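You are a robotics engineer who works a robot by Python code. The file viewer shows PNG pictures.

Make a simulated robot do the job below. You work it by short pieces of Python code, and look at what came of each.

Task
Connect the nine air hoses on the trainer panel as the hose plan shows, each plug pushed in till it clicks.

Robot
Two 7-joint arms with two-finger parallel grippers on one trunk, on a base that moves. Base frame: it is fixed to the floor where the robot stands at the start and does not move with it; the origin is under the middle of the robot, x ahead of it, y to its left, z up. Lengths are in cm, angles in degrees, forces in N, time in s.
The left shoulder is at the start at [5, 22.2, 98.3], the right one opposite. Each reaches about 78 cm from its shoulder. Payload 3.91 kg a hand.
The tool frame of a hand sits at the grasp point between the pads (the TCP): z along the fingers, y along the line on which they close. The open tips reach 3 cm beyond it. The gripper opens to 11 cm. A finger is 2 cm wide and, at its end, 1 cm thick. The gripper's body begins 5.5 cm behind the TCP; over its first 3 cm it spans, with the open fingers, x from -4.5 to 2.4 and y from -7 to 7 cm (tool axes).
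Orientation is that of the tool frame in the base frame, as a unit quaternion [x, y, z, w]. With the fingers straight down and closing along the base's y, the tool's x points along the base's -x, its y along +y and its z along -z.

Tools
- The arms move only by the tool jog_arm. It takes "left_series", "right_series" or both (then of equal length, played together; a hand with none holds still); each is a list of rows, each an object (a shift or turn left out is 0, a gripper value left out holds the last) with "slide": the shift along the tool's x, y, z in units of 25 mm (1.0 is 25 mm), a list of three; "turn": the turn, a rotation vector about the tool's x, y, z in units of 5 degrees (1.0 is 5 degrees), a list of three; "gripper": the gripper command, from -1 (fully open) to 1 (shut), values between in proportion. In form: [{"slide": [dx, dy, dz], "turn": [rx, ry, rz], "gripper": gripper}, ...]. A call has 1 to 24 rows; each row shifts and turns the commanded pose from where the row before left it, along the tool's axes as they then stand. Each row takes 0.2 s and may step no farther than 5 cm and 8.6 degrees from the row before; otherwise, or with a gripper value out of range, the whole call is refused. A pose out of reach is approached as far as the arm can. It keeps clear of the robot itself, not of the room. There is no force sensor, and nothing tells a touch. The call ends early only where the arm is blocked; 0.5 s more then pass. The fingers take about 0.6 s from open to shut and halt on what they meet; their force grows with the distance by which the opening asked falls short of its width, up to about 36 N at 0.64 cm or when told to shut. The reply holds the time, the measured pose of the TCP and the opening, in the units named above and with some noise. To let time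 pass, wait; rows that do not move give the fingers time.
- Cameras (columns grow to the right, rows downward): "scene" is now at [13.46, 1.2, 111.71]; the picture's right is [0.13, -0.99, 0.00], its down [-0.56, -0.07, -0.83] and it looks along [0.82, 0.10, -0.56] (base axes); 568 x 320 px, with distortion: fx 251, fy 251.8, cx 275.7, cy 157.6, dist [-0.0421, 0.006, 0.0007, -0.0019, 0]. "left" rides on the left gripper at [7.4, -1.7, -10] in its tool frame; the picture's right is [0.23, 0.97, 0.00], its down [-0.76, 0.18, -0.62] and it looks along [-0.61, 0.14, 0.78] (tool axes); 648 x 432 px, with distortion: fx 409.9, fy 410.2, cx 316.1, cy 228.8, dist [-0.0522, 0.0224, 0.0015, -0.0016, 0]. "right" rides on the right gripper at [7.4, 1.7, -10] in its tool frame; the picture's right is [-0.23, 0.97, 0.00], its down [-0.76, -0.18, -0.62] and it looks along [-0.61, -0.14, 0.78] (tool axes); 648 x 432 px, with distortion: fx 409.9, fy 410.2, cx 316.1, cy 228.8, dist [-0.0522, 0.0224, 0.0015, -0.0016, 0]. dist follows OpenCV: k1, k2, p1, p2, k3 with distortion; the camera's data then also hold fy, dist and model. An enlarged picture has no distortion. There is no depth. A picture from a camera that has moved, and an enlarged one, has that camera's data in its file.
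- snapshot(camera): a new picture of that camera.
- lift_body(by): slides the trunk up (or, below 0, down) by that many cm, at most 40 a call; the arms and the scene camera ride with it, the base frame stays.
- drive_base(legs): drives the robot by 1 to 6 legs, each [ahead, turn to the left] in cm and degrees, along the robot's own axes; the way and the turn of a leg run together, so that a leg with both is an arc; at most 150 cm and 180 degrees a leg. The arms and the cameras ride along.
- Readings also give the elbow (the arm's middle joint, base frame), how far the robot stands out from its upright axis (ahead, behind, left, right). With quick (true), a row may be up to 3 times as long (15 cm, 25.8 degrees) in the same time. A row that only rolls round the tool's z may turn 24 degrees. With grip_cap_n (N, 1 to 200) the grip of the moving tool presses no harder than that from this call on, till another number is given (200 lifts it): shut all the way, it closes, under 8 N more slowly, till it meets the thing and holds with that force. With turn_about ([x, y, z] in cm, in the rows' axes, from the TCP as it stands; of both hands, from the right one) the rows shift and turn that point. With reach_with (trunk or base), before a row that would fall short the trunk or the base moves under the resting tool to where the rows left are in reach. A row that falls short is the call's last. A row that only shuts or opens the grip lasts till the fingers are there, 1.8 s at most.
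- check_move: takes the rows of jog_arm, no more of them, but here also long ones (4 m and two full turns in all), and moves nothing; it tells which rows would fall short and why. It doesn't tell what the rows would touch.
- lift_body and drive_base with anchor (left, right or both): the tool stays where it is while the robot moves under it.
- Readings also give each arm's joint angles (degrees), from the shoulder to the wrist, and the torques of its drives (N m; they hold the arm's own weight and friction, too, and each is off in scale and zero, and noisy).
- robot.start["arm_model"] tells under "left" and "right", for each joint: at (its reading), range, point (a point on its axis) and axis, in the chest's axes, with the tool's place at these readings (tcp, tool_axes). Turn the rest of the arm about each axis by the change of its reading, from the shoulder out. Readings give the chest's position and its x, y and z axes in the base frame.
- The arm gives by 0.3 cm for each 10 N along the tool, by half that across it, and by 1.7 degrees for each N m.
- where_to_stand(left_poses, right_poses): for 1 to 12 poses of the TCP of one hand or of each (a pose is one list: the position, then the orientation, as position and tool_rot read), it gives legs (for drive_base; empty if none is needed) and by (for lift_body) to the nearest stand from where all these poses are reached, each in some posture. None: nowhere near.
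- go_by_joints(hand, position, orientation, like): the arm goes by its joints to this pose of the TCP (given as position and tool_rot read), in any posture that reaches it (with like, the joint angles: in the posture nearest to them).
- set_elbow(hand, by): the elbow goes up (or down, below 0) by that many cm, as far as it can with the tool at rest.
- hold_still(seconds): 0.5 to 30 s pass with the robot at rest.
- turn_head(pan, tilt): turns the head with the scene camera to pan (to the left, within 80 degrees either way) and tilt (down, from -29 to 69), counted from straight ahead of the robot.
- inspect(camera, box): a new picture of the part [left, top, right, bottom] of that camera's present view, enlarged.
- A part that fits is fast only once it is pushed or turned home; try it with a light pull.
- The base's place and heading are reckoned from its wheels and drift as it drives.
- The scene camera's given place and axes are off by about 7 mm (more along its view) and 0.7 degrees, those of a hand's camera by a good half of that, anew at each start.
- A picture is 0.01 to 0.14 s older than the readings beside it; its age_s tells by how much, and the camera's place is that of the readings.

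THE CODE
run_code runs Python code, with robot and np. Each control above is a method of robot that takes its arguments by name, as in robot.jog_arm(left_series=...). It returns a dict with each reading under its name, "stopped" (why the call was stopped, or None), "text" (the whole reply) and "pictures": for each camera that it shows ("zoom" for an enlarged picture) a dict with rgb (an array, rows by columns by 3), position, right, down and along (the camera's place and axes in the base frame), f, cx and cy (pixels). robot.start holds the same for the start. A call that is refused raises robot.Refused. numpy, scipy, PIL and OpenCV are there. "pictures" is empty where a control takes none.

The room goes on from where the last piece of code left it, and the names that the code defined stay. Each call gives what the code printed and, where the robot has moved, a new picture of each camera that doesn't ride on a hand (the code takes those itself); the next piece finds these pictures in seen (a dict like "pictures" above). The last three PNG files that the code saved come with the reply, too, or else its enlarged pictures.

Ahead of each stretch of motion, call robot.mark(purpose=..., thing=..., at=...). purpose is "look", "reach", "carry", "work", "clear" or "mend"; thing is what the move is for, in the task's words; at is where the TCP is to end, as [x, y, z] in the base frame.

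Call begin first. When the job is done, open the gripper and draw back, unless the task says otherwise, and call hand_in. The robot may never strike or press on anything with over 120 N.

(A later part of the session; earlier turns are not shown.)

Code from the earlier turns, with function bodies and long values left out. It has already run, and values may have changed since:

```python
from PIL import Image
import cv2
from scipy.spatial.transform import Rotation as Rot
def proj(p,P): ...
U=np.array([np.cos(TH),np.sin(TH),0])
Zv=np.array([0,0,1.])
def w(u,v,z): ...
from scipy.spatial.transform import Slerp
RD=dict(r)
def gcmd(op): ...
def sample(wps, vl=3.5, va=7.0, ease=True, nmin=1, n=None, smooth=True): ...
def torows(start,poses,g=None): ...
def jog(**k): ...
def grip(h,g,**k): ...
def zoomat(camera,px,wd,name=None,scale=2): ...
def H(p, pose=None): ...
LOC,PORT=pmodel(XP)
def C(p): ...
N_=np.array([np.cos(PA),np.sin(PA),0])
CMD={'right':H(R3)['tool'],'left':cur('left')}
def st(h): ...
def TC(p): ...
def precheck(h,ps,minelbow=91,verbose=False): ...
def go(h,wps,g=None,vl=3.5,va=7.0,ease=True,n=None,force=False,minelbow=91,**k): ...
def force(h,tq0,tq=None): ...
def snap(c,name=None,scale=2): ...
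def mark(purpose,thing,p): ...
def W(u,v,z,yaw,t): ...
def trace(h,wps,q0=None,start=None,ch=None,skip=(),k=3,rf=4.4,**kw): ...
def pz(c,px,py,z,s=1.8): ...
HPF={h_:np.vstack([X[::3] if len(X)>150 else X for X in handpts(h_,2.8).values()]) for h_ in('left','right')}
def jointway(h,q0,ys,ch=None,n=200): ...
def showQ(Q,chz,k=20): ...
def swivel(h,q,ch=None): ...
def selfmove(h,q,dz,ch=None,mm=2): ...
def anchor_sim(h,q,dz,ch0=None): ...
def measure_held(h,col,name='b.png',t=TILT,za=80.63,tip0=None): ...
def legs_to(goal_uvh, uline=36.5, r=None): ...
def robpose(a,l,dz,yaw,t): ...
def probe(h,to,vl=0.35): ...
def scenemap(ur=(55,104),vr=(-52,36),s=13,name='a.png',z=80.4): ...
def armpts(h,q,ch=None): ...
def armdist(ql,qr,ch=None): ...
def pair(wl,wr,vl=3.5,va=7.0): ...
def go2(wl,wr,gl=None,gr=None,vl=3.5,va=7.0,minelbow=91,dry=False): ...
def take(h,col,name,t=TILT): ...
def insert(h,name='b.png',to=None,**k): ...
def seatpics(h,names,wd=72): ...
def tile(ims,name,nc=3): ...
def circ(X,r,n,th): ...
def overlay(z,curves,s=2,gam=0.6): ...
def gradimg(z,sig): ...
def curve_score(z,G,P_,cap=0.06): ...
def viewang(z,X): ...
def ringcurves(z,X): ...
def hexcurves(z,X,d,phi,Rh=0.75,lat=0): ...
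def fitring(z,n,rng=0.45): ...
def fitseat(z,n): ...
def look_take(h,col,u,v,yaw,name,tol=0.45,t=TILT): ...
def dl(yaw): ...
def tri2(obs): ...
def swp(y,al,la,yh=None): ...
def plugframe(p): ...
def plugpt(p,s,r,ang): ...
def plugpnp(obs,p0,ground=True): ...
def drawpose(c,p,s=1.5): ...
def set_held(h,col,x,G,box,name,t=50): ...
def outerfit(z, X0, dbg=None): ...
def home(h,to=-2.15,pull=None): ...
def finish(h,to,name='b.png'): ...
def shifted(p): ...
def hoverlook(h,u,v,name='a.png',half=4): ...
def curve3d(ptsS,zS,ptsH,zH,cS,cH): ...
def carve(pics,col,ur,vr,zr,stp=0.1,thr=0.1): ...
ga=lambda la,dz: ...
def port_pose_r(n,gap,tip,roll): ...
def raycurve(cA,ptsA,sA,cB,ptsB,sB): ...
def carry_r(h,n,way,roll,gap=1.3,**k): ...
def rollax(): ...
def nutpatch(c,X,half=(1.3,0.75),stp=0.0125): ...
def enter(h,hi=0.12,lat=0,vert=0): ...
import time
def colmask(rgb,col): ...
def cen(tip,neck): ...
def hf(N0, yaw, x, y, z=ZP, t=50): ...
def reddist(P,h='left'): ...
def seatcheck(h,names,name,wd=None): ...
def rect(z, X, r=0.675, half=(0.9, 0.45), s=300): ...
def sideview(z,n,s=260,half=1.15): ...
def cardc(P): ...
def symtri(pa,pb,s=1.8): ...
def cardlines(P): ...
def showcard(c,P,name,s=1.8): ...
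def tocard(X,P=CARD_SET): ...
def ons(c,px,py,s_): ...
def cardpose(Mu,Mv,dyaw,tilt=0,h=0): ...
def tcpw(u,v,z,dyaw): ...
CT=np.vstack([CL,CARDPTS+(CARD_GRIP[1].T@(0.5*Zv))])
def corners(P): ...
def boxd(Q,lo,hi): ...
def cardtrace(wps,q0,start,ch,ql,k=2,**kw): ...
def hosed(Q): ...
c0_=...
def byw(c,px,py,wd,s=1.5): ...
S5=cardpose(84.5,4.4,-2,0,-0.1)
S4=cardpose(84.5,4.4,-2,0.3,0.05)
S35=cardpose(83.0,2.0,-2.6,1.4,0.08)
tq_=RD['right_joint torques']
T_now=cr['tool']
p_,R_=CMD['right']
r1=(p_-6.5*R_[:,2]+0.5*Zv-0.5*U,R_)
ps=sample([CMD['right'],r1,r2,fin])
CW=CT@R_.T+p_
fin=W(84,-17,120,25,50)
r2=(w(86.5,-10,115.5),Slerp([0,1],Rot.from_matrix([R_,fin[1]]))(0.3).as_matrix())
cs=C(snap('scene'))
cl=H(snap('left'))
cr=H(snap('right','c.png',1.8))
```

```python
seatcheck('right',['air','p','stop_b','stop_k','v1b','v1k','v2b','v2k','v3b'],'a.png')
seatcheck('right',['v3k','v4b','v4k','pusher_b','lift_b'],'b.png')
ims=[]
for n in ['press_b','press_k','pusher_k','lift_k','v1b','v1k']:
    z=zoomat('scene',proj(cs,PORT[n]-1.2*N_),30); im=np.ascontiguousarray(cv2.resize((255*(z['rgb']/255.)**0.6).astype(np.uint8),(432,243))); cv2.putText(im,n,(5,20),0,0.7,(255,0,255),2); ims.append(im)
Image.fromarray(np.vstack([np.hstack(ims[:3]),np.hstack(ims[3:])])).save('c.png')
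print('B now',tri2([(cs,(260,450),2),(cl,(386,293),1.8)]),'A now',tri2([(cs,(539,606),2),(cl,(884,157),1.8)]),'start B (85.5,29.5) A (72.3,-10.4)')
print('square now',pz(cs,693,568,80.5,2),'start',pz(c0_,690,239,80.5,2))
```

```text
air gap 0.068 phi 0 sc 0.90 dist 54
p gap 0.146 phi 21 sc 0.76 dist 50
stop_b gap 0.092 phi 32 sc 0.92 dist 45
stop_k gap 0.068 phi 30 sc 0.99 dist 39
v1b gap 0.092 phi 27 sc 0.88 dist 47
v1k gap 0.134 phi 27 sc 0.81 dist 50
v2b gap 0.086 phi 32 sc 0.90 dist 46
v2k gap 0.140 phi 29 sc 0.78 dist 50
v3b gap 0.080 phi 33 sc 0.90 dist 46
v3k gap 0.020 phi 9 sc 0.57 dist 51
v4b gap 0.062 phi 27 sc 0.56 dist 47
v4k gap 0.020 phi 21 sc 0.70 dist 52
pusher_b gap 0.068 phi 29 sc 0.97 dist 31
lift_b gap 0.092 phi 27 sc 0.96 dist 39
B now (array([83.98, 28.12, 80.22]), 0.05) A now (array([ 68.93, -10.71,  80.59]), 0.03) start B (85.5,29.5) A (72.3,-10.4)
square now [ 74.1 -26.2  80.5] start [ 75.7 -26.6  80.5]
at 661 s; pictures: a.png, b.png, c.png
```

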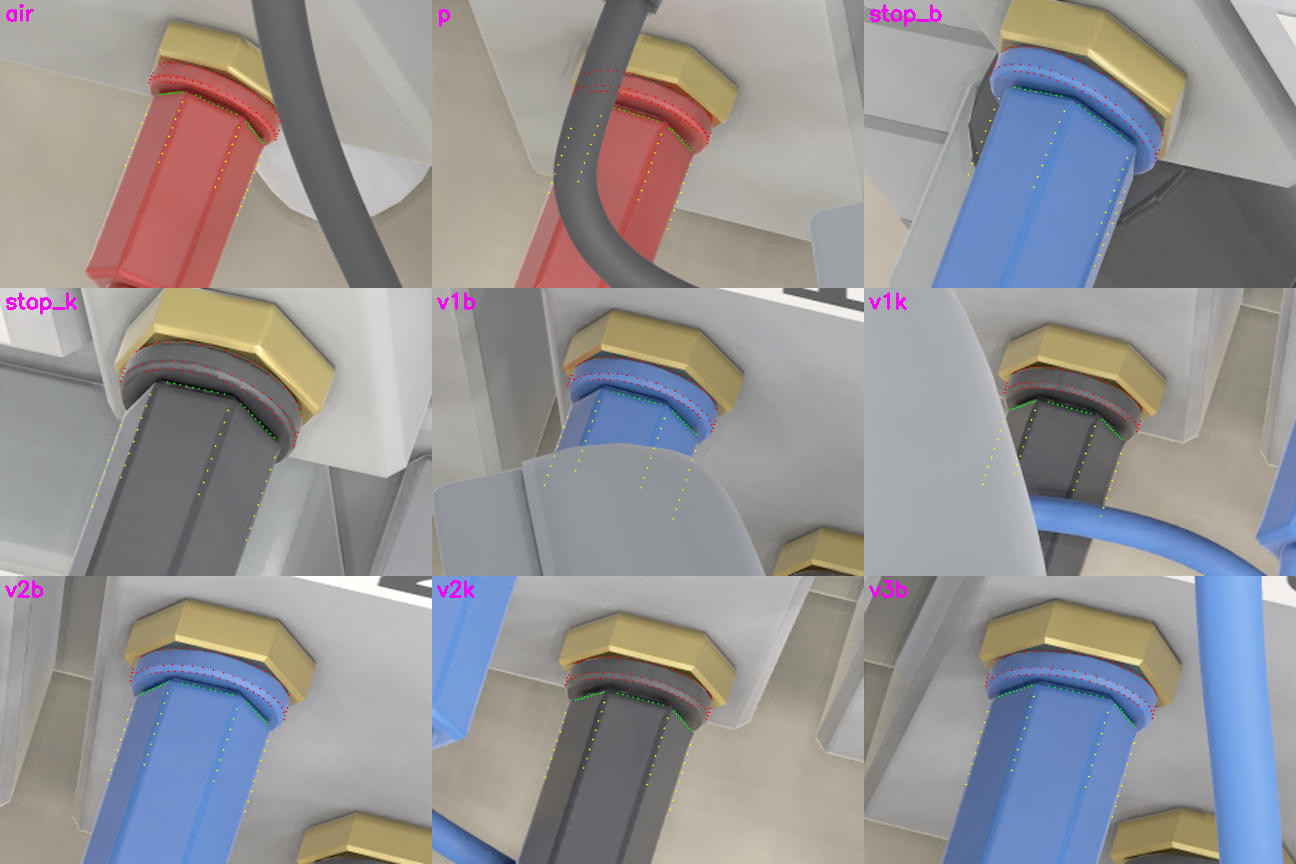

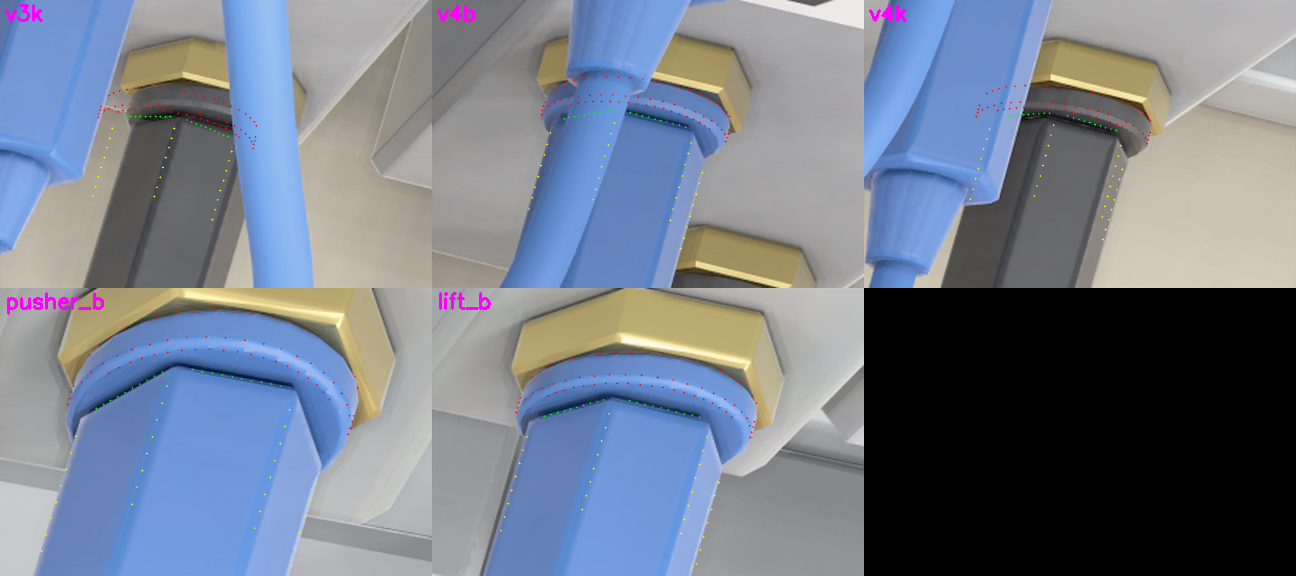

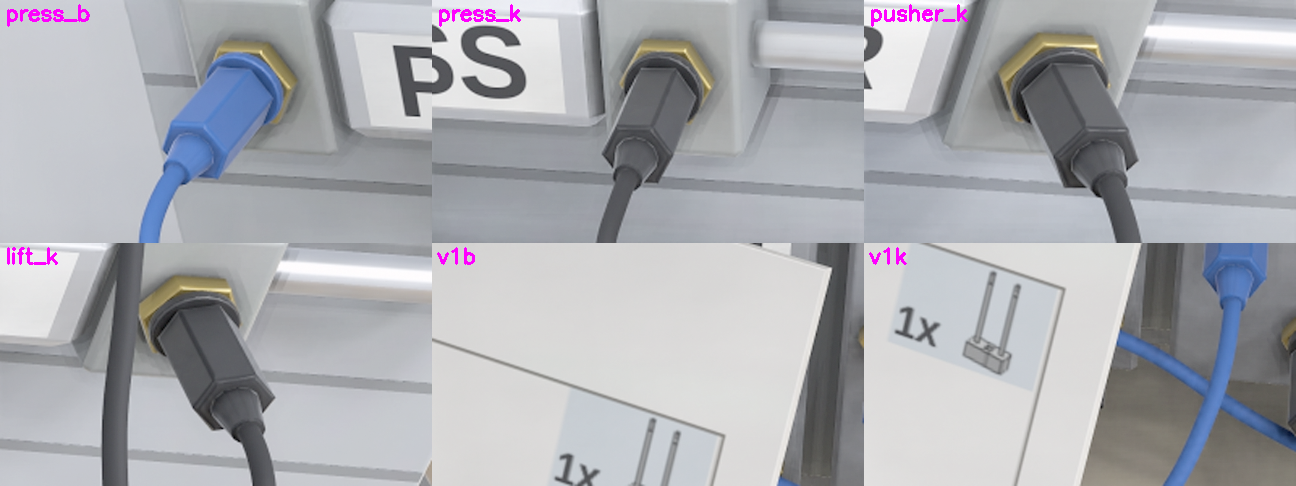

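```python
fin2=W(75,-27,119,15,50); trace('right',[fin2],k=2)
ps=sample([CMD['right'],fin2]); assert precheck('right',ps)
mark('clear','trainer panel',fin2[0])
r=jog(right_series=torows(CMD['right'],ps,-1),left_series=[dict(gripper=-1) for _ in ps]); CMD['right']=fin2; print(r['stopped']); st('right'); st('left')
snap('scene','a.png',2); snap('right','b.png',1.6); print(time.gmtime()[3:5])
```

```text
1 [ 81. -20. 120.] [ 135.   29. -115.  119. -107.   51.   79.] e 0.0 m 25 E [ 59. -52. 139.] 17.9 ('hand', 'pusher')
3 [ 77. -25. 119.] [ 139.   37. -116.  130. -108.   56.   85.] e 0.0 m 13 E [ 56. -56. 139.] 21.1 ('hand', 'pusher')
5 [ 75. -27. 119.] [ 142.   42. -117.  136. -108.   59.   87.] e 0.0 m 7 E [ 54. -58. 138.] 22.9 ('hand', 'pusher')
worst (np.float64(16.5), ('hand', 'pusher'), 0) maxerr 0.02 n 6
None
right cmd [ 75. -27. 119.] dev [ 0.2  -0.15  0.18] [0.17 0.23 0.16] op 10.99 q [ 141.   43. -116.  136. -109.   60.   86.] tq [9.97, -1.03, 3.19, -5.0, -0.57, -0.05, -0.04] t 662.8
left cmd [ 68.62  33.02 118.11] dev [-0.    0.01 -0.07] [-0.15 -0.19 -0.19] op 10.96 q [110. 106. -85.  90. -51.  89. -57.] tq [2.6, -3.65, 4.95, 0.42, 0.56, -0.43, -0.07] t 662.8
(14, 52)
at 663 s; pictures: scene, a.png, b.png
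```

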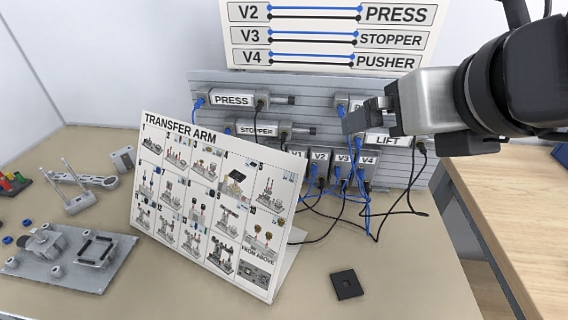

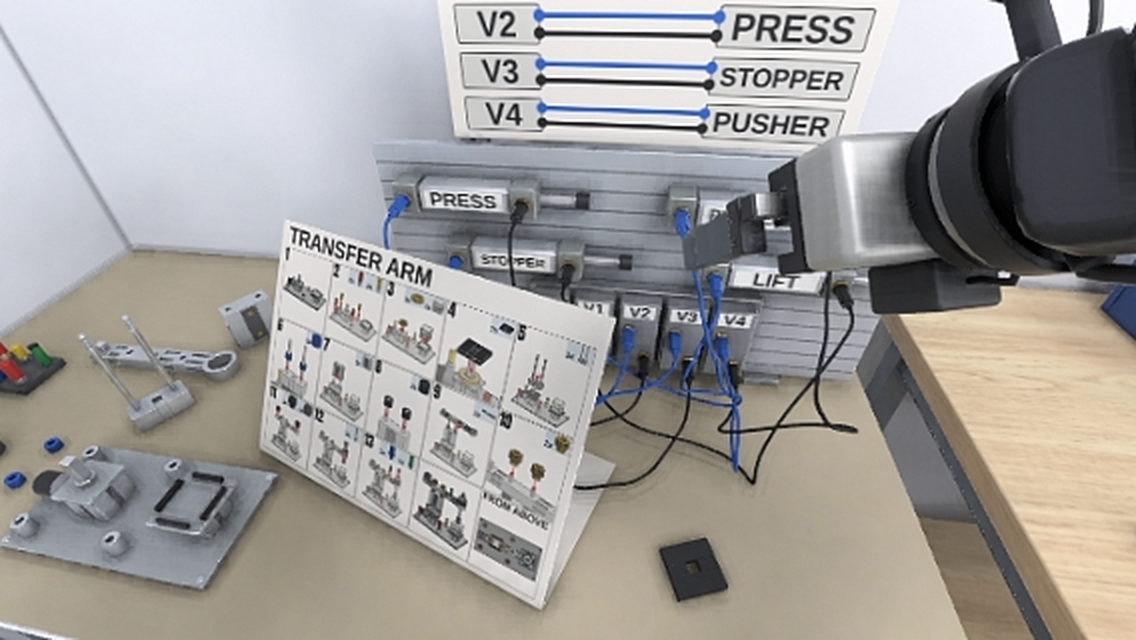

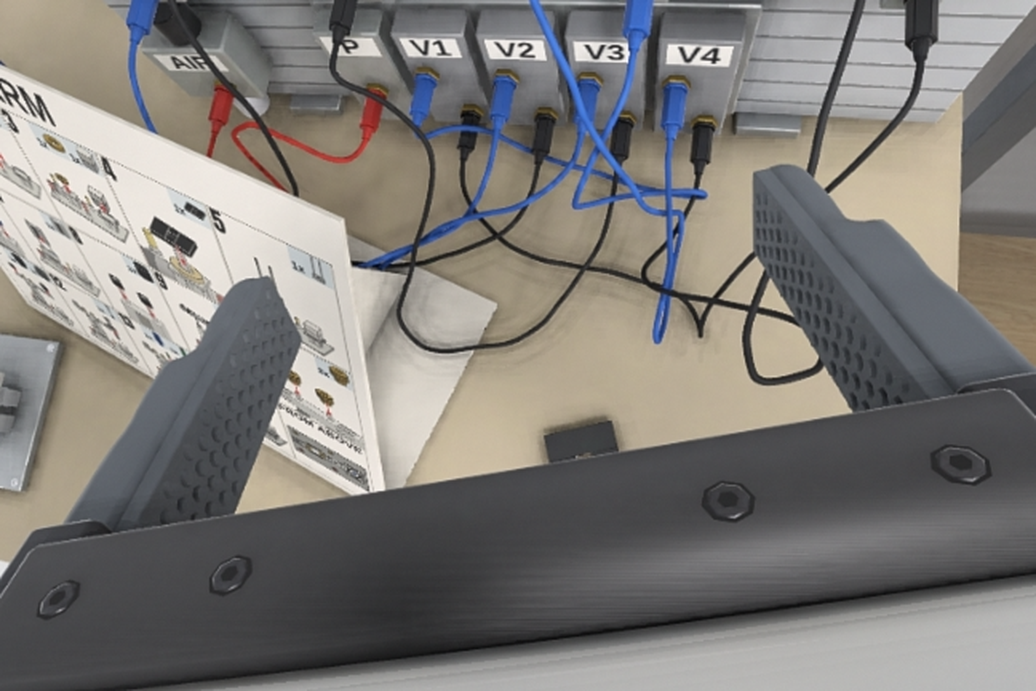

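Request:
hand_in()

```text
Handed in.
```

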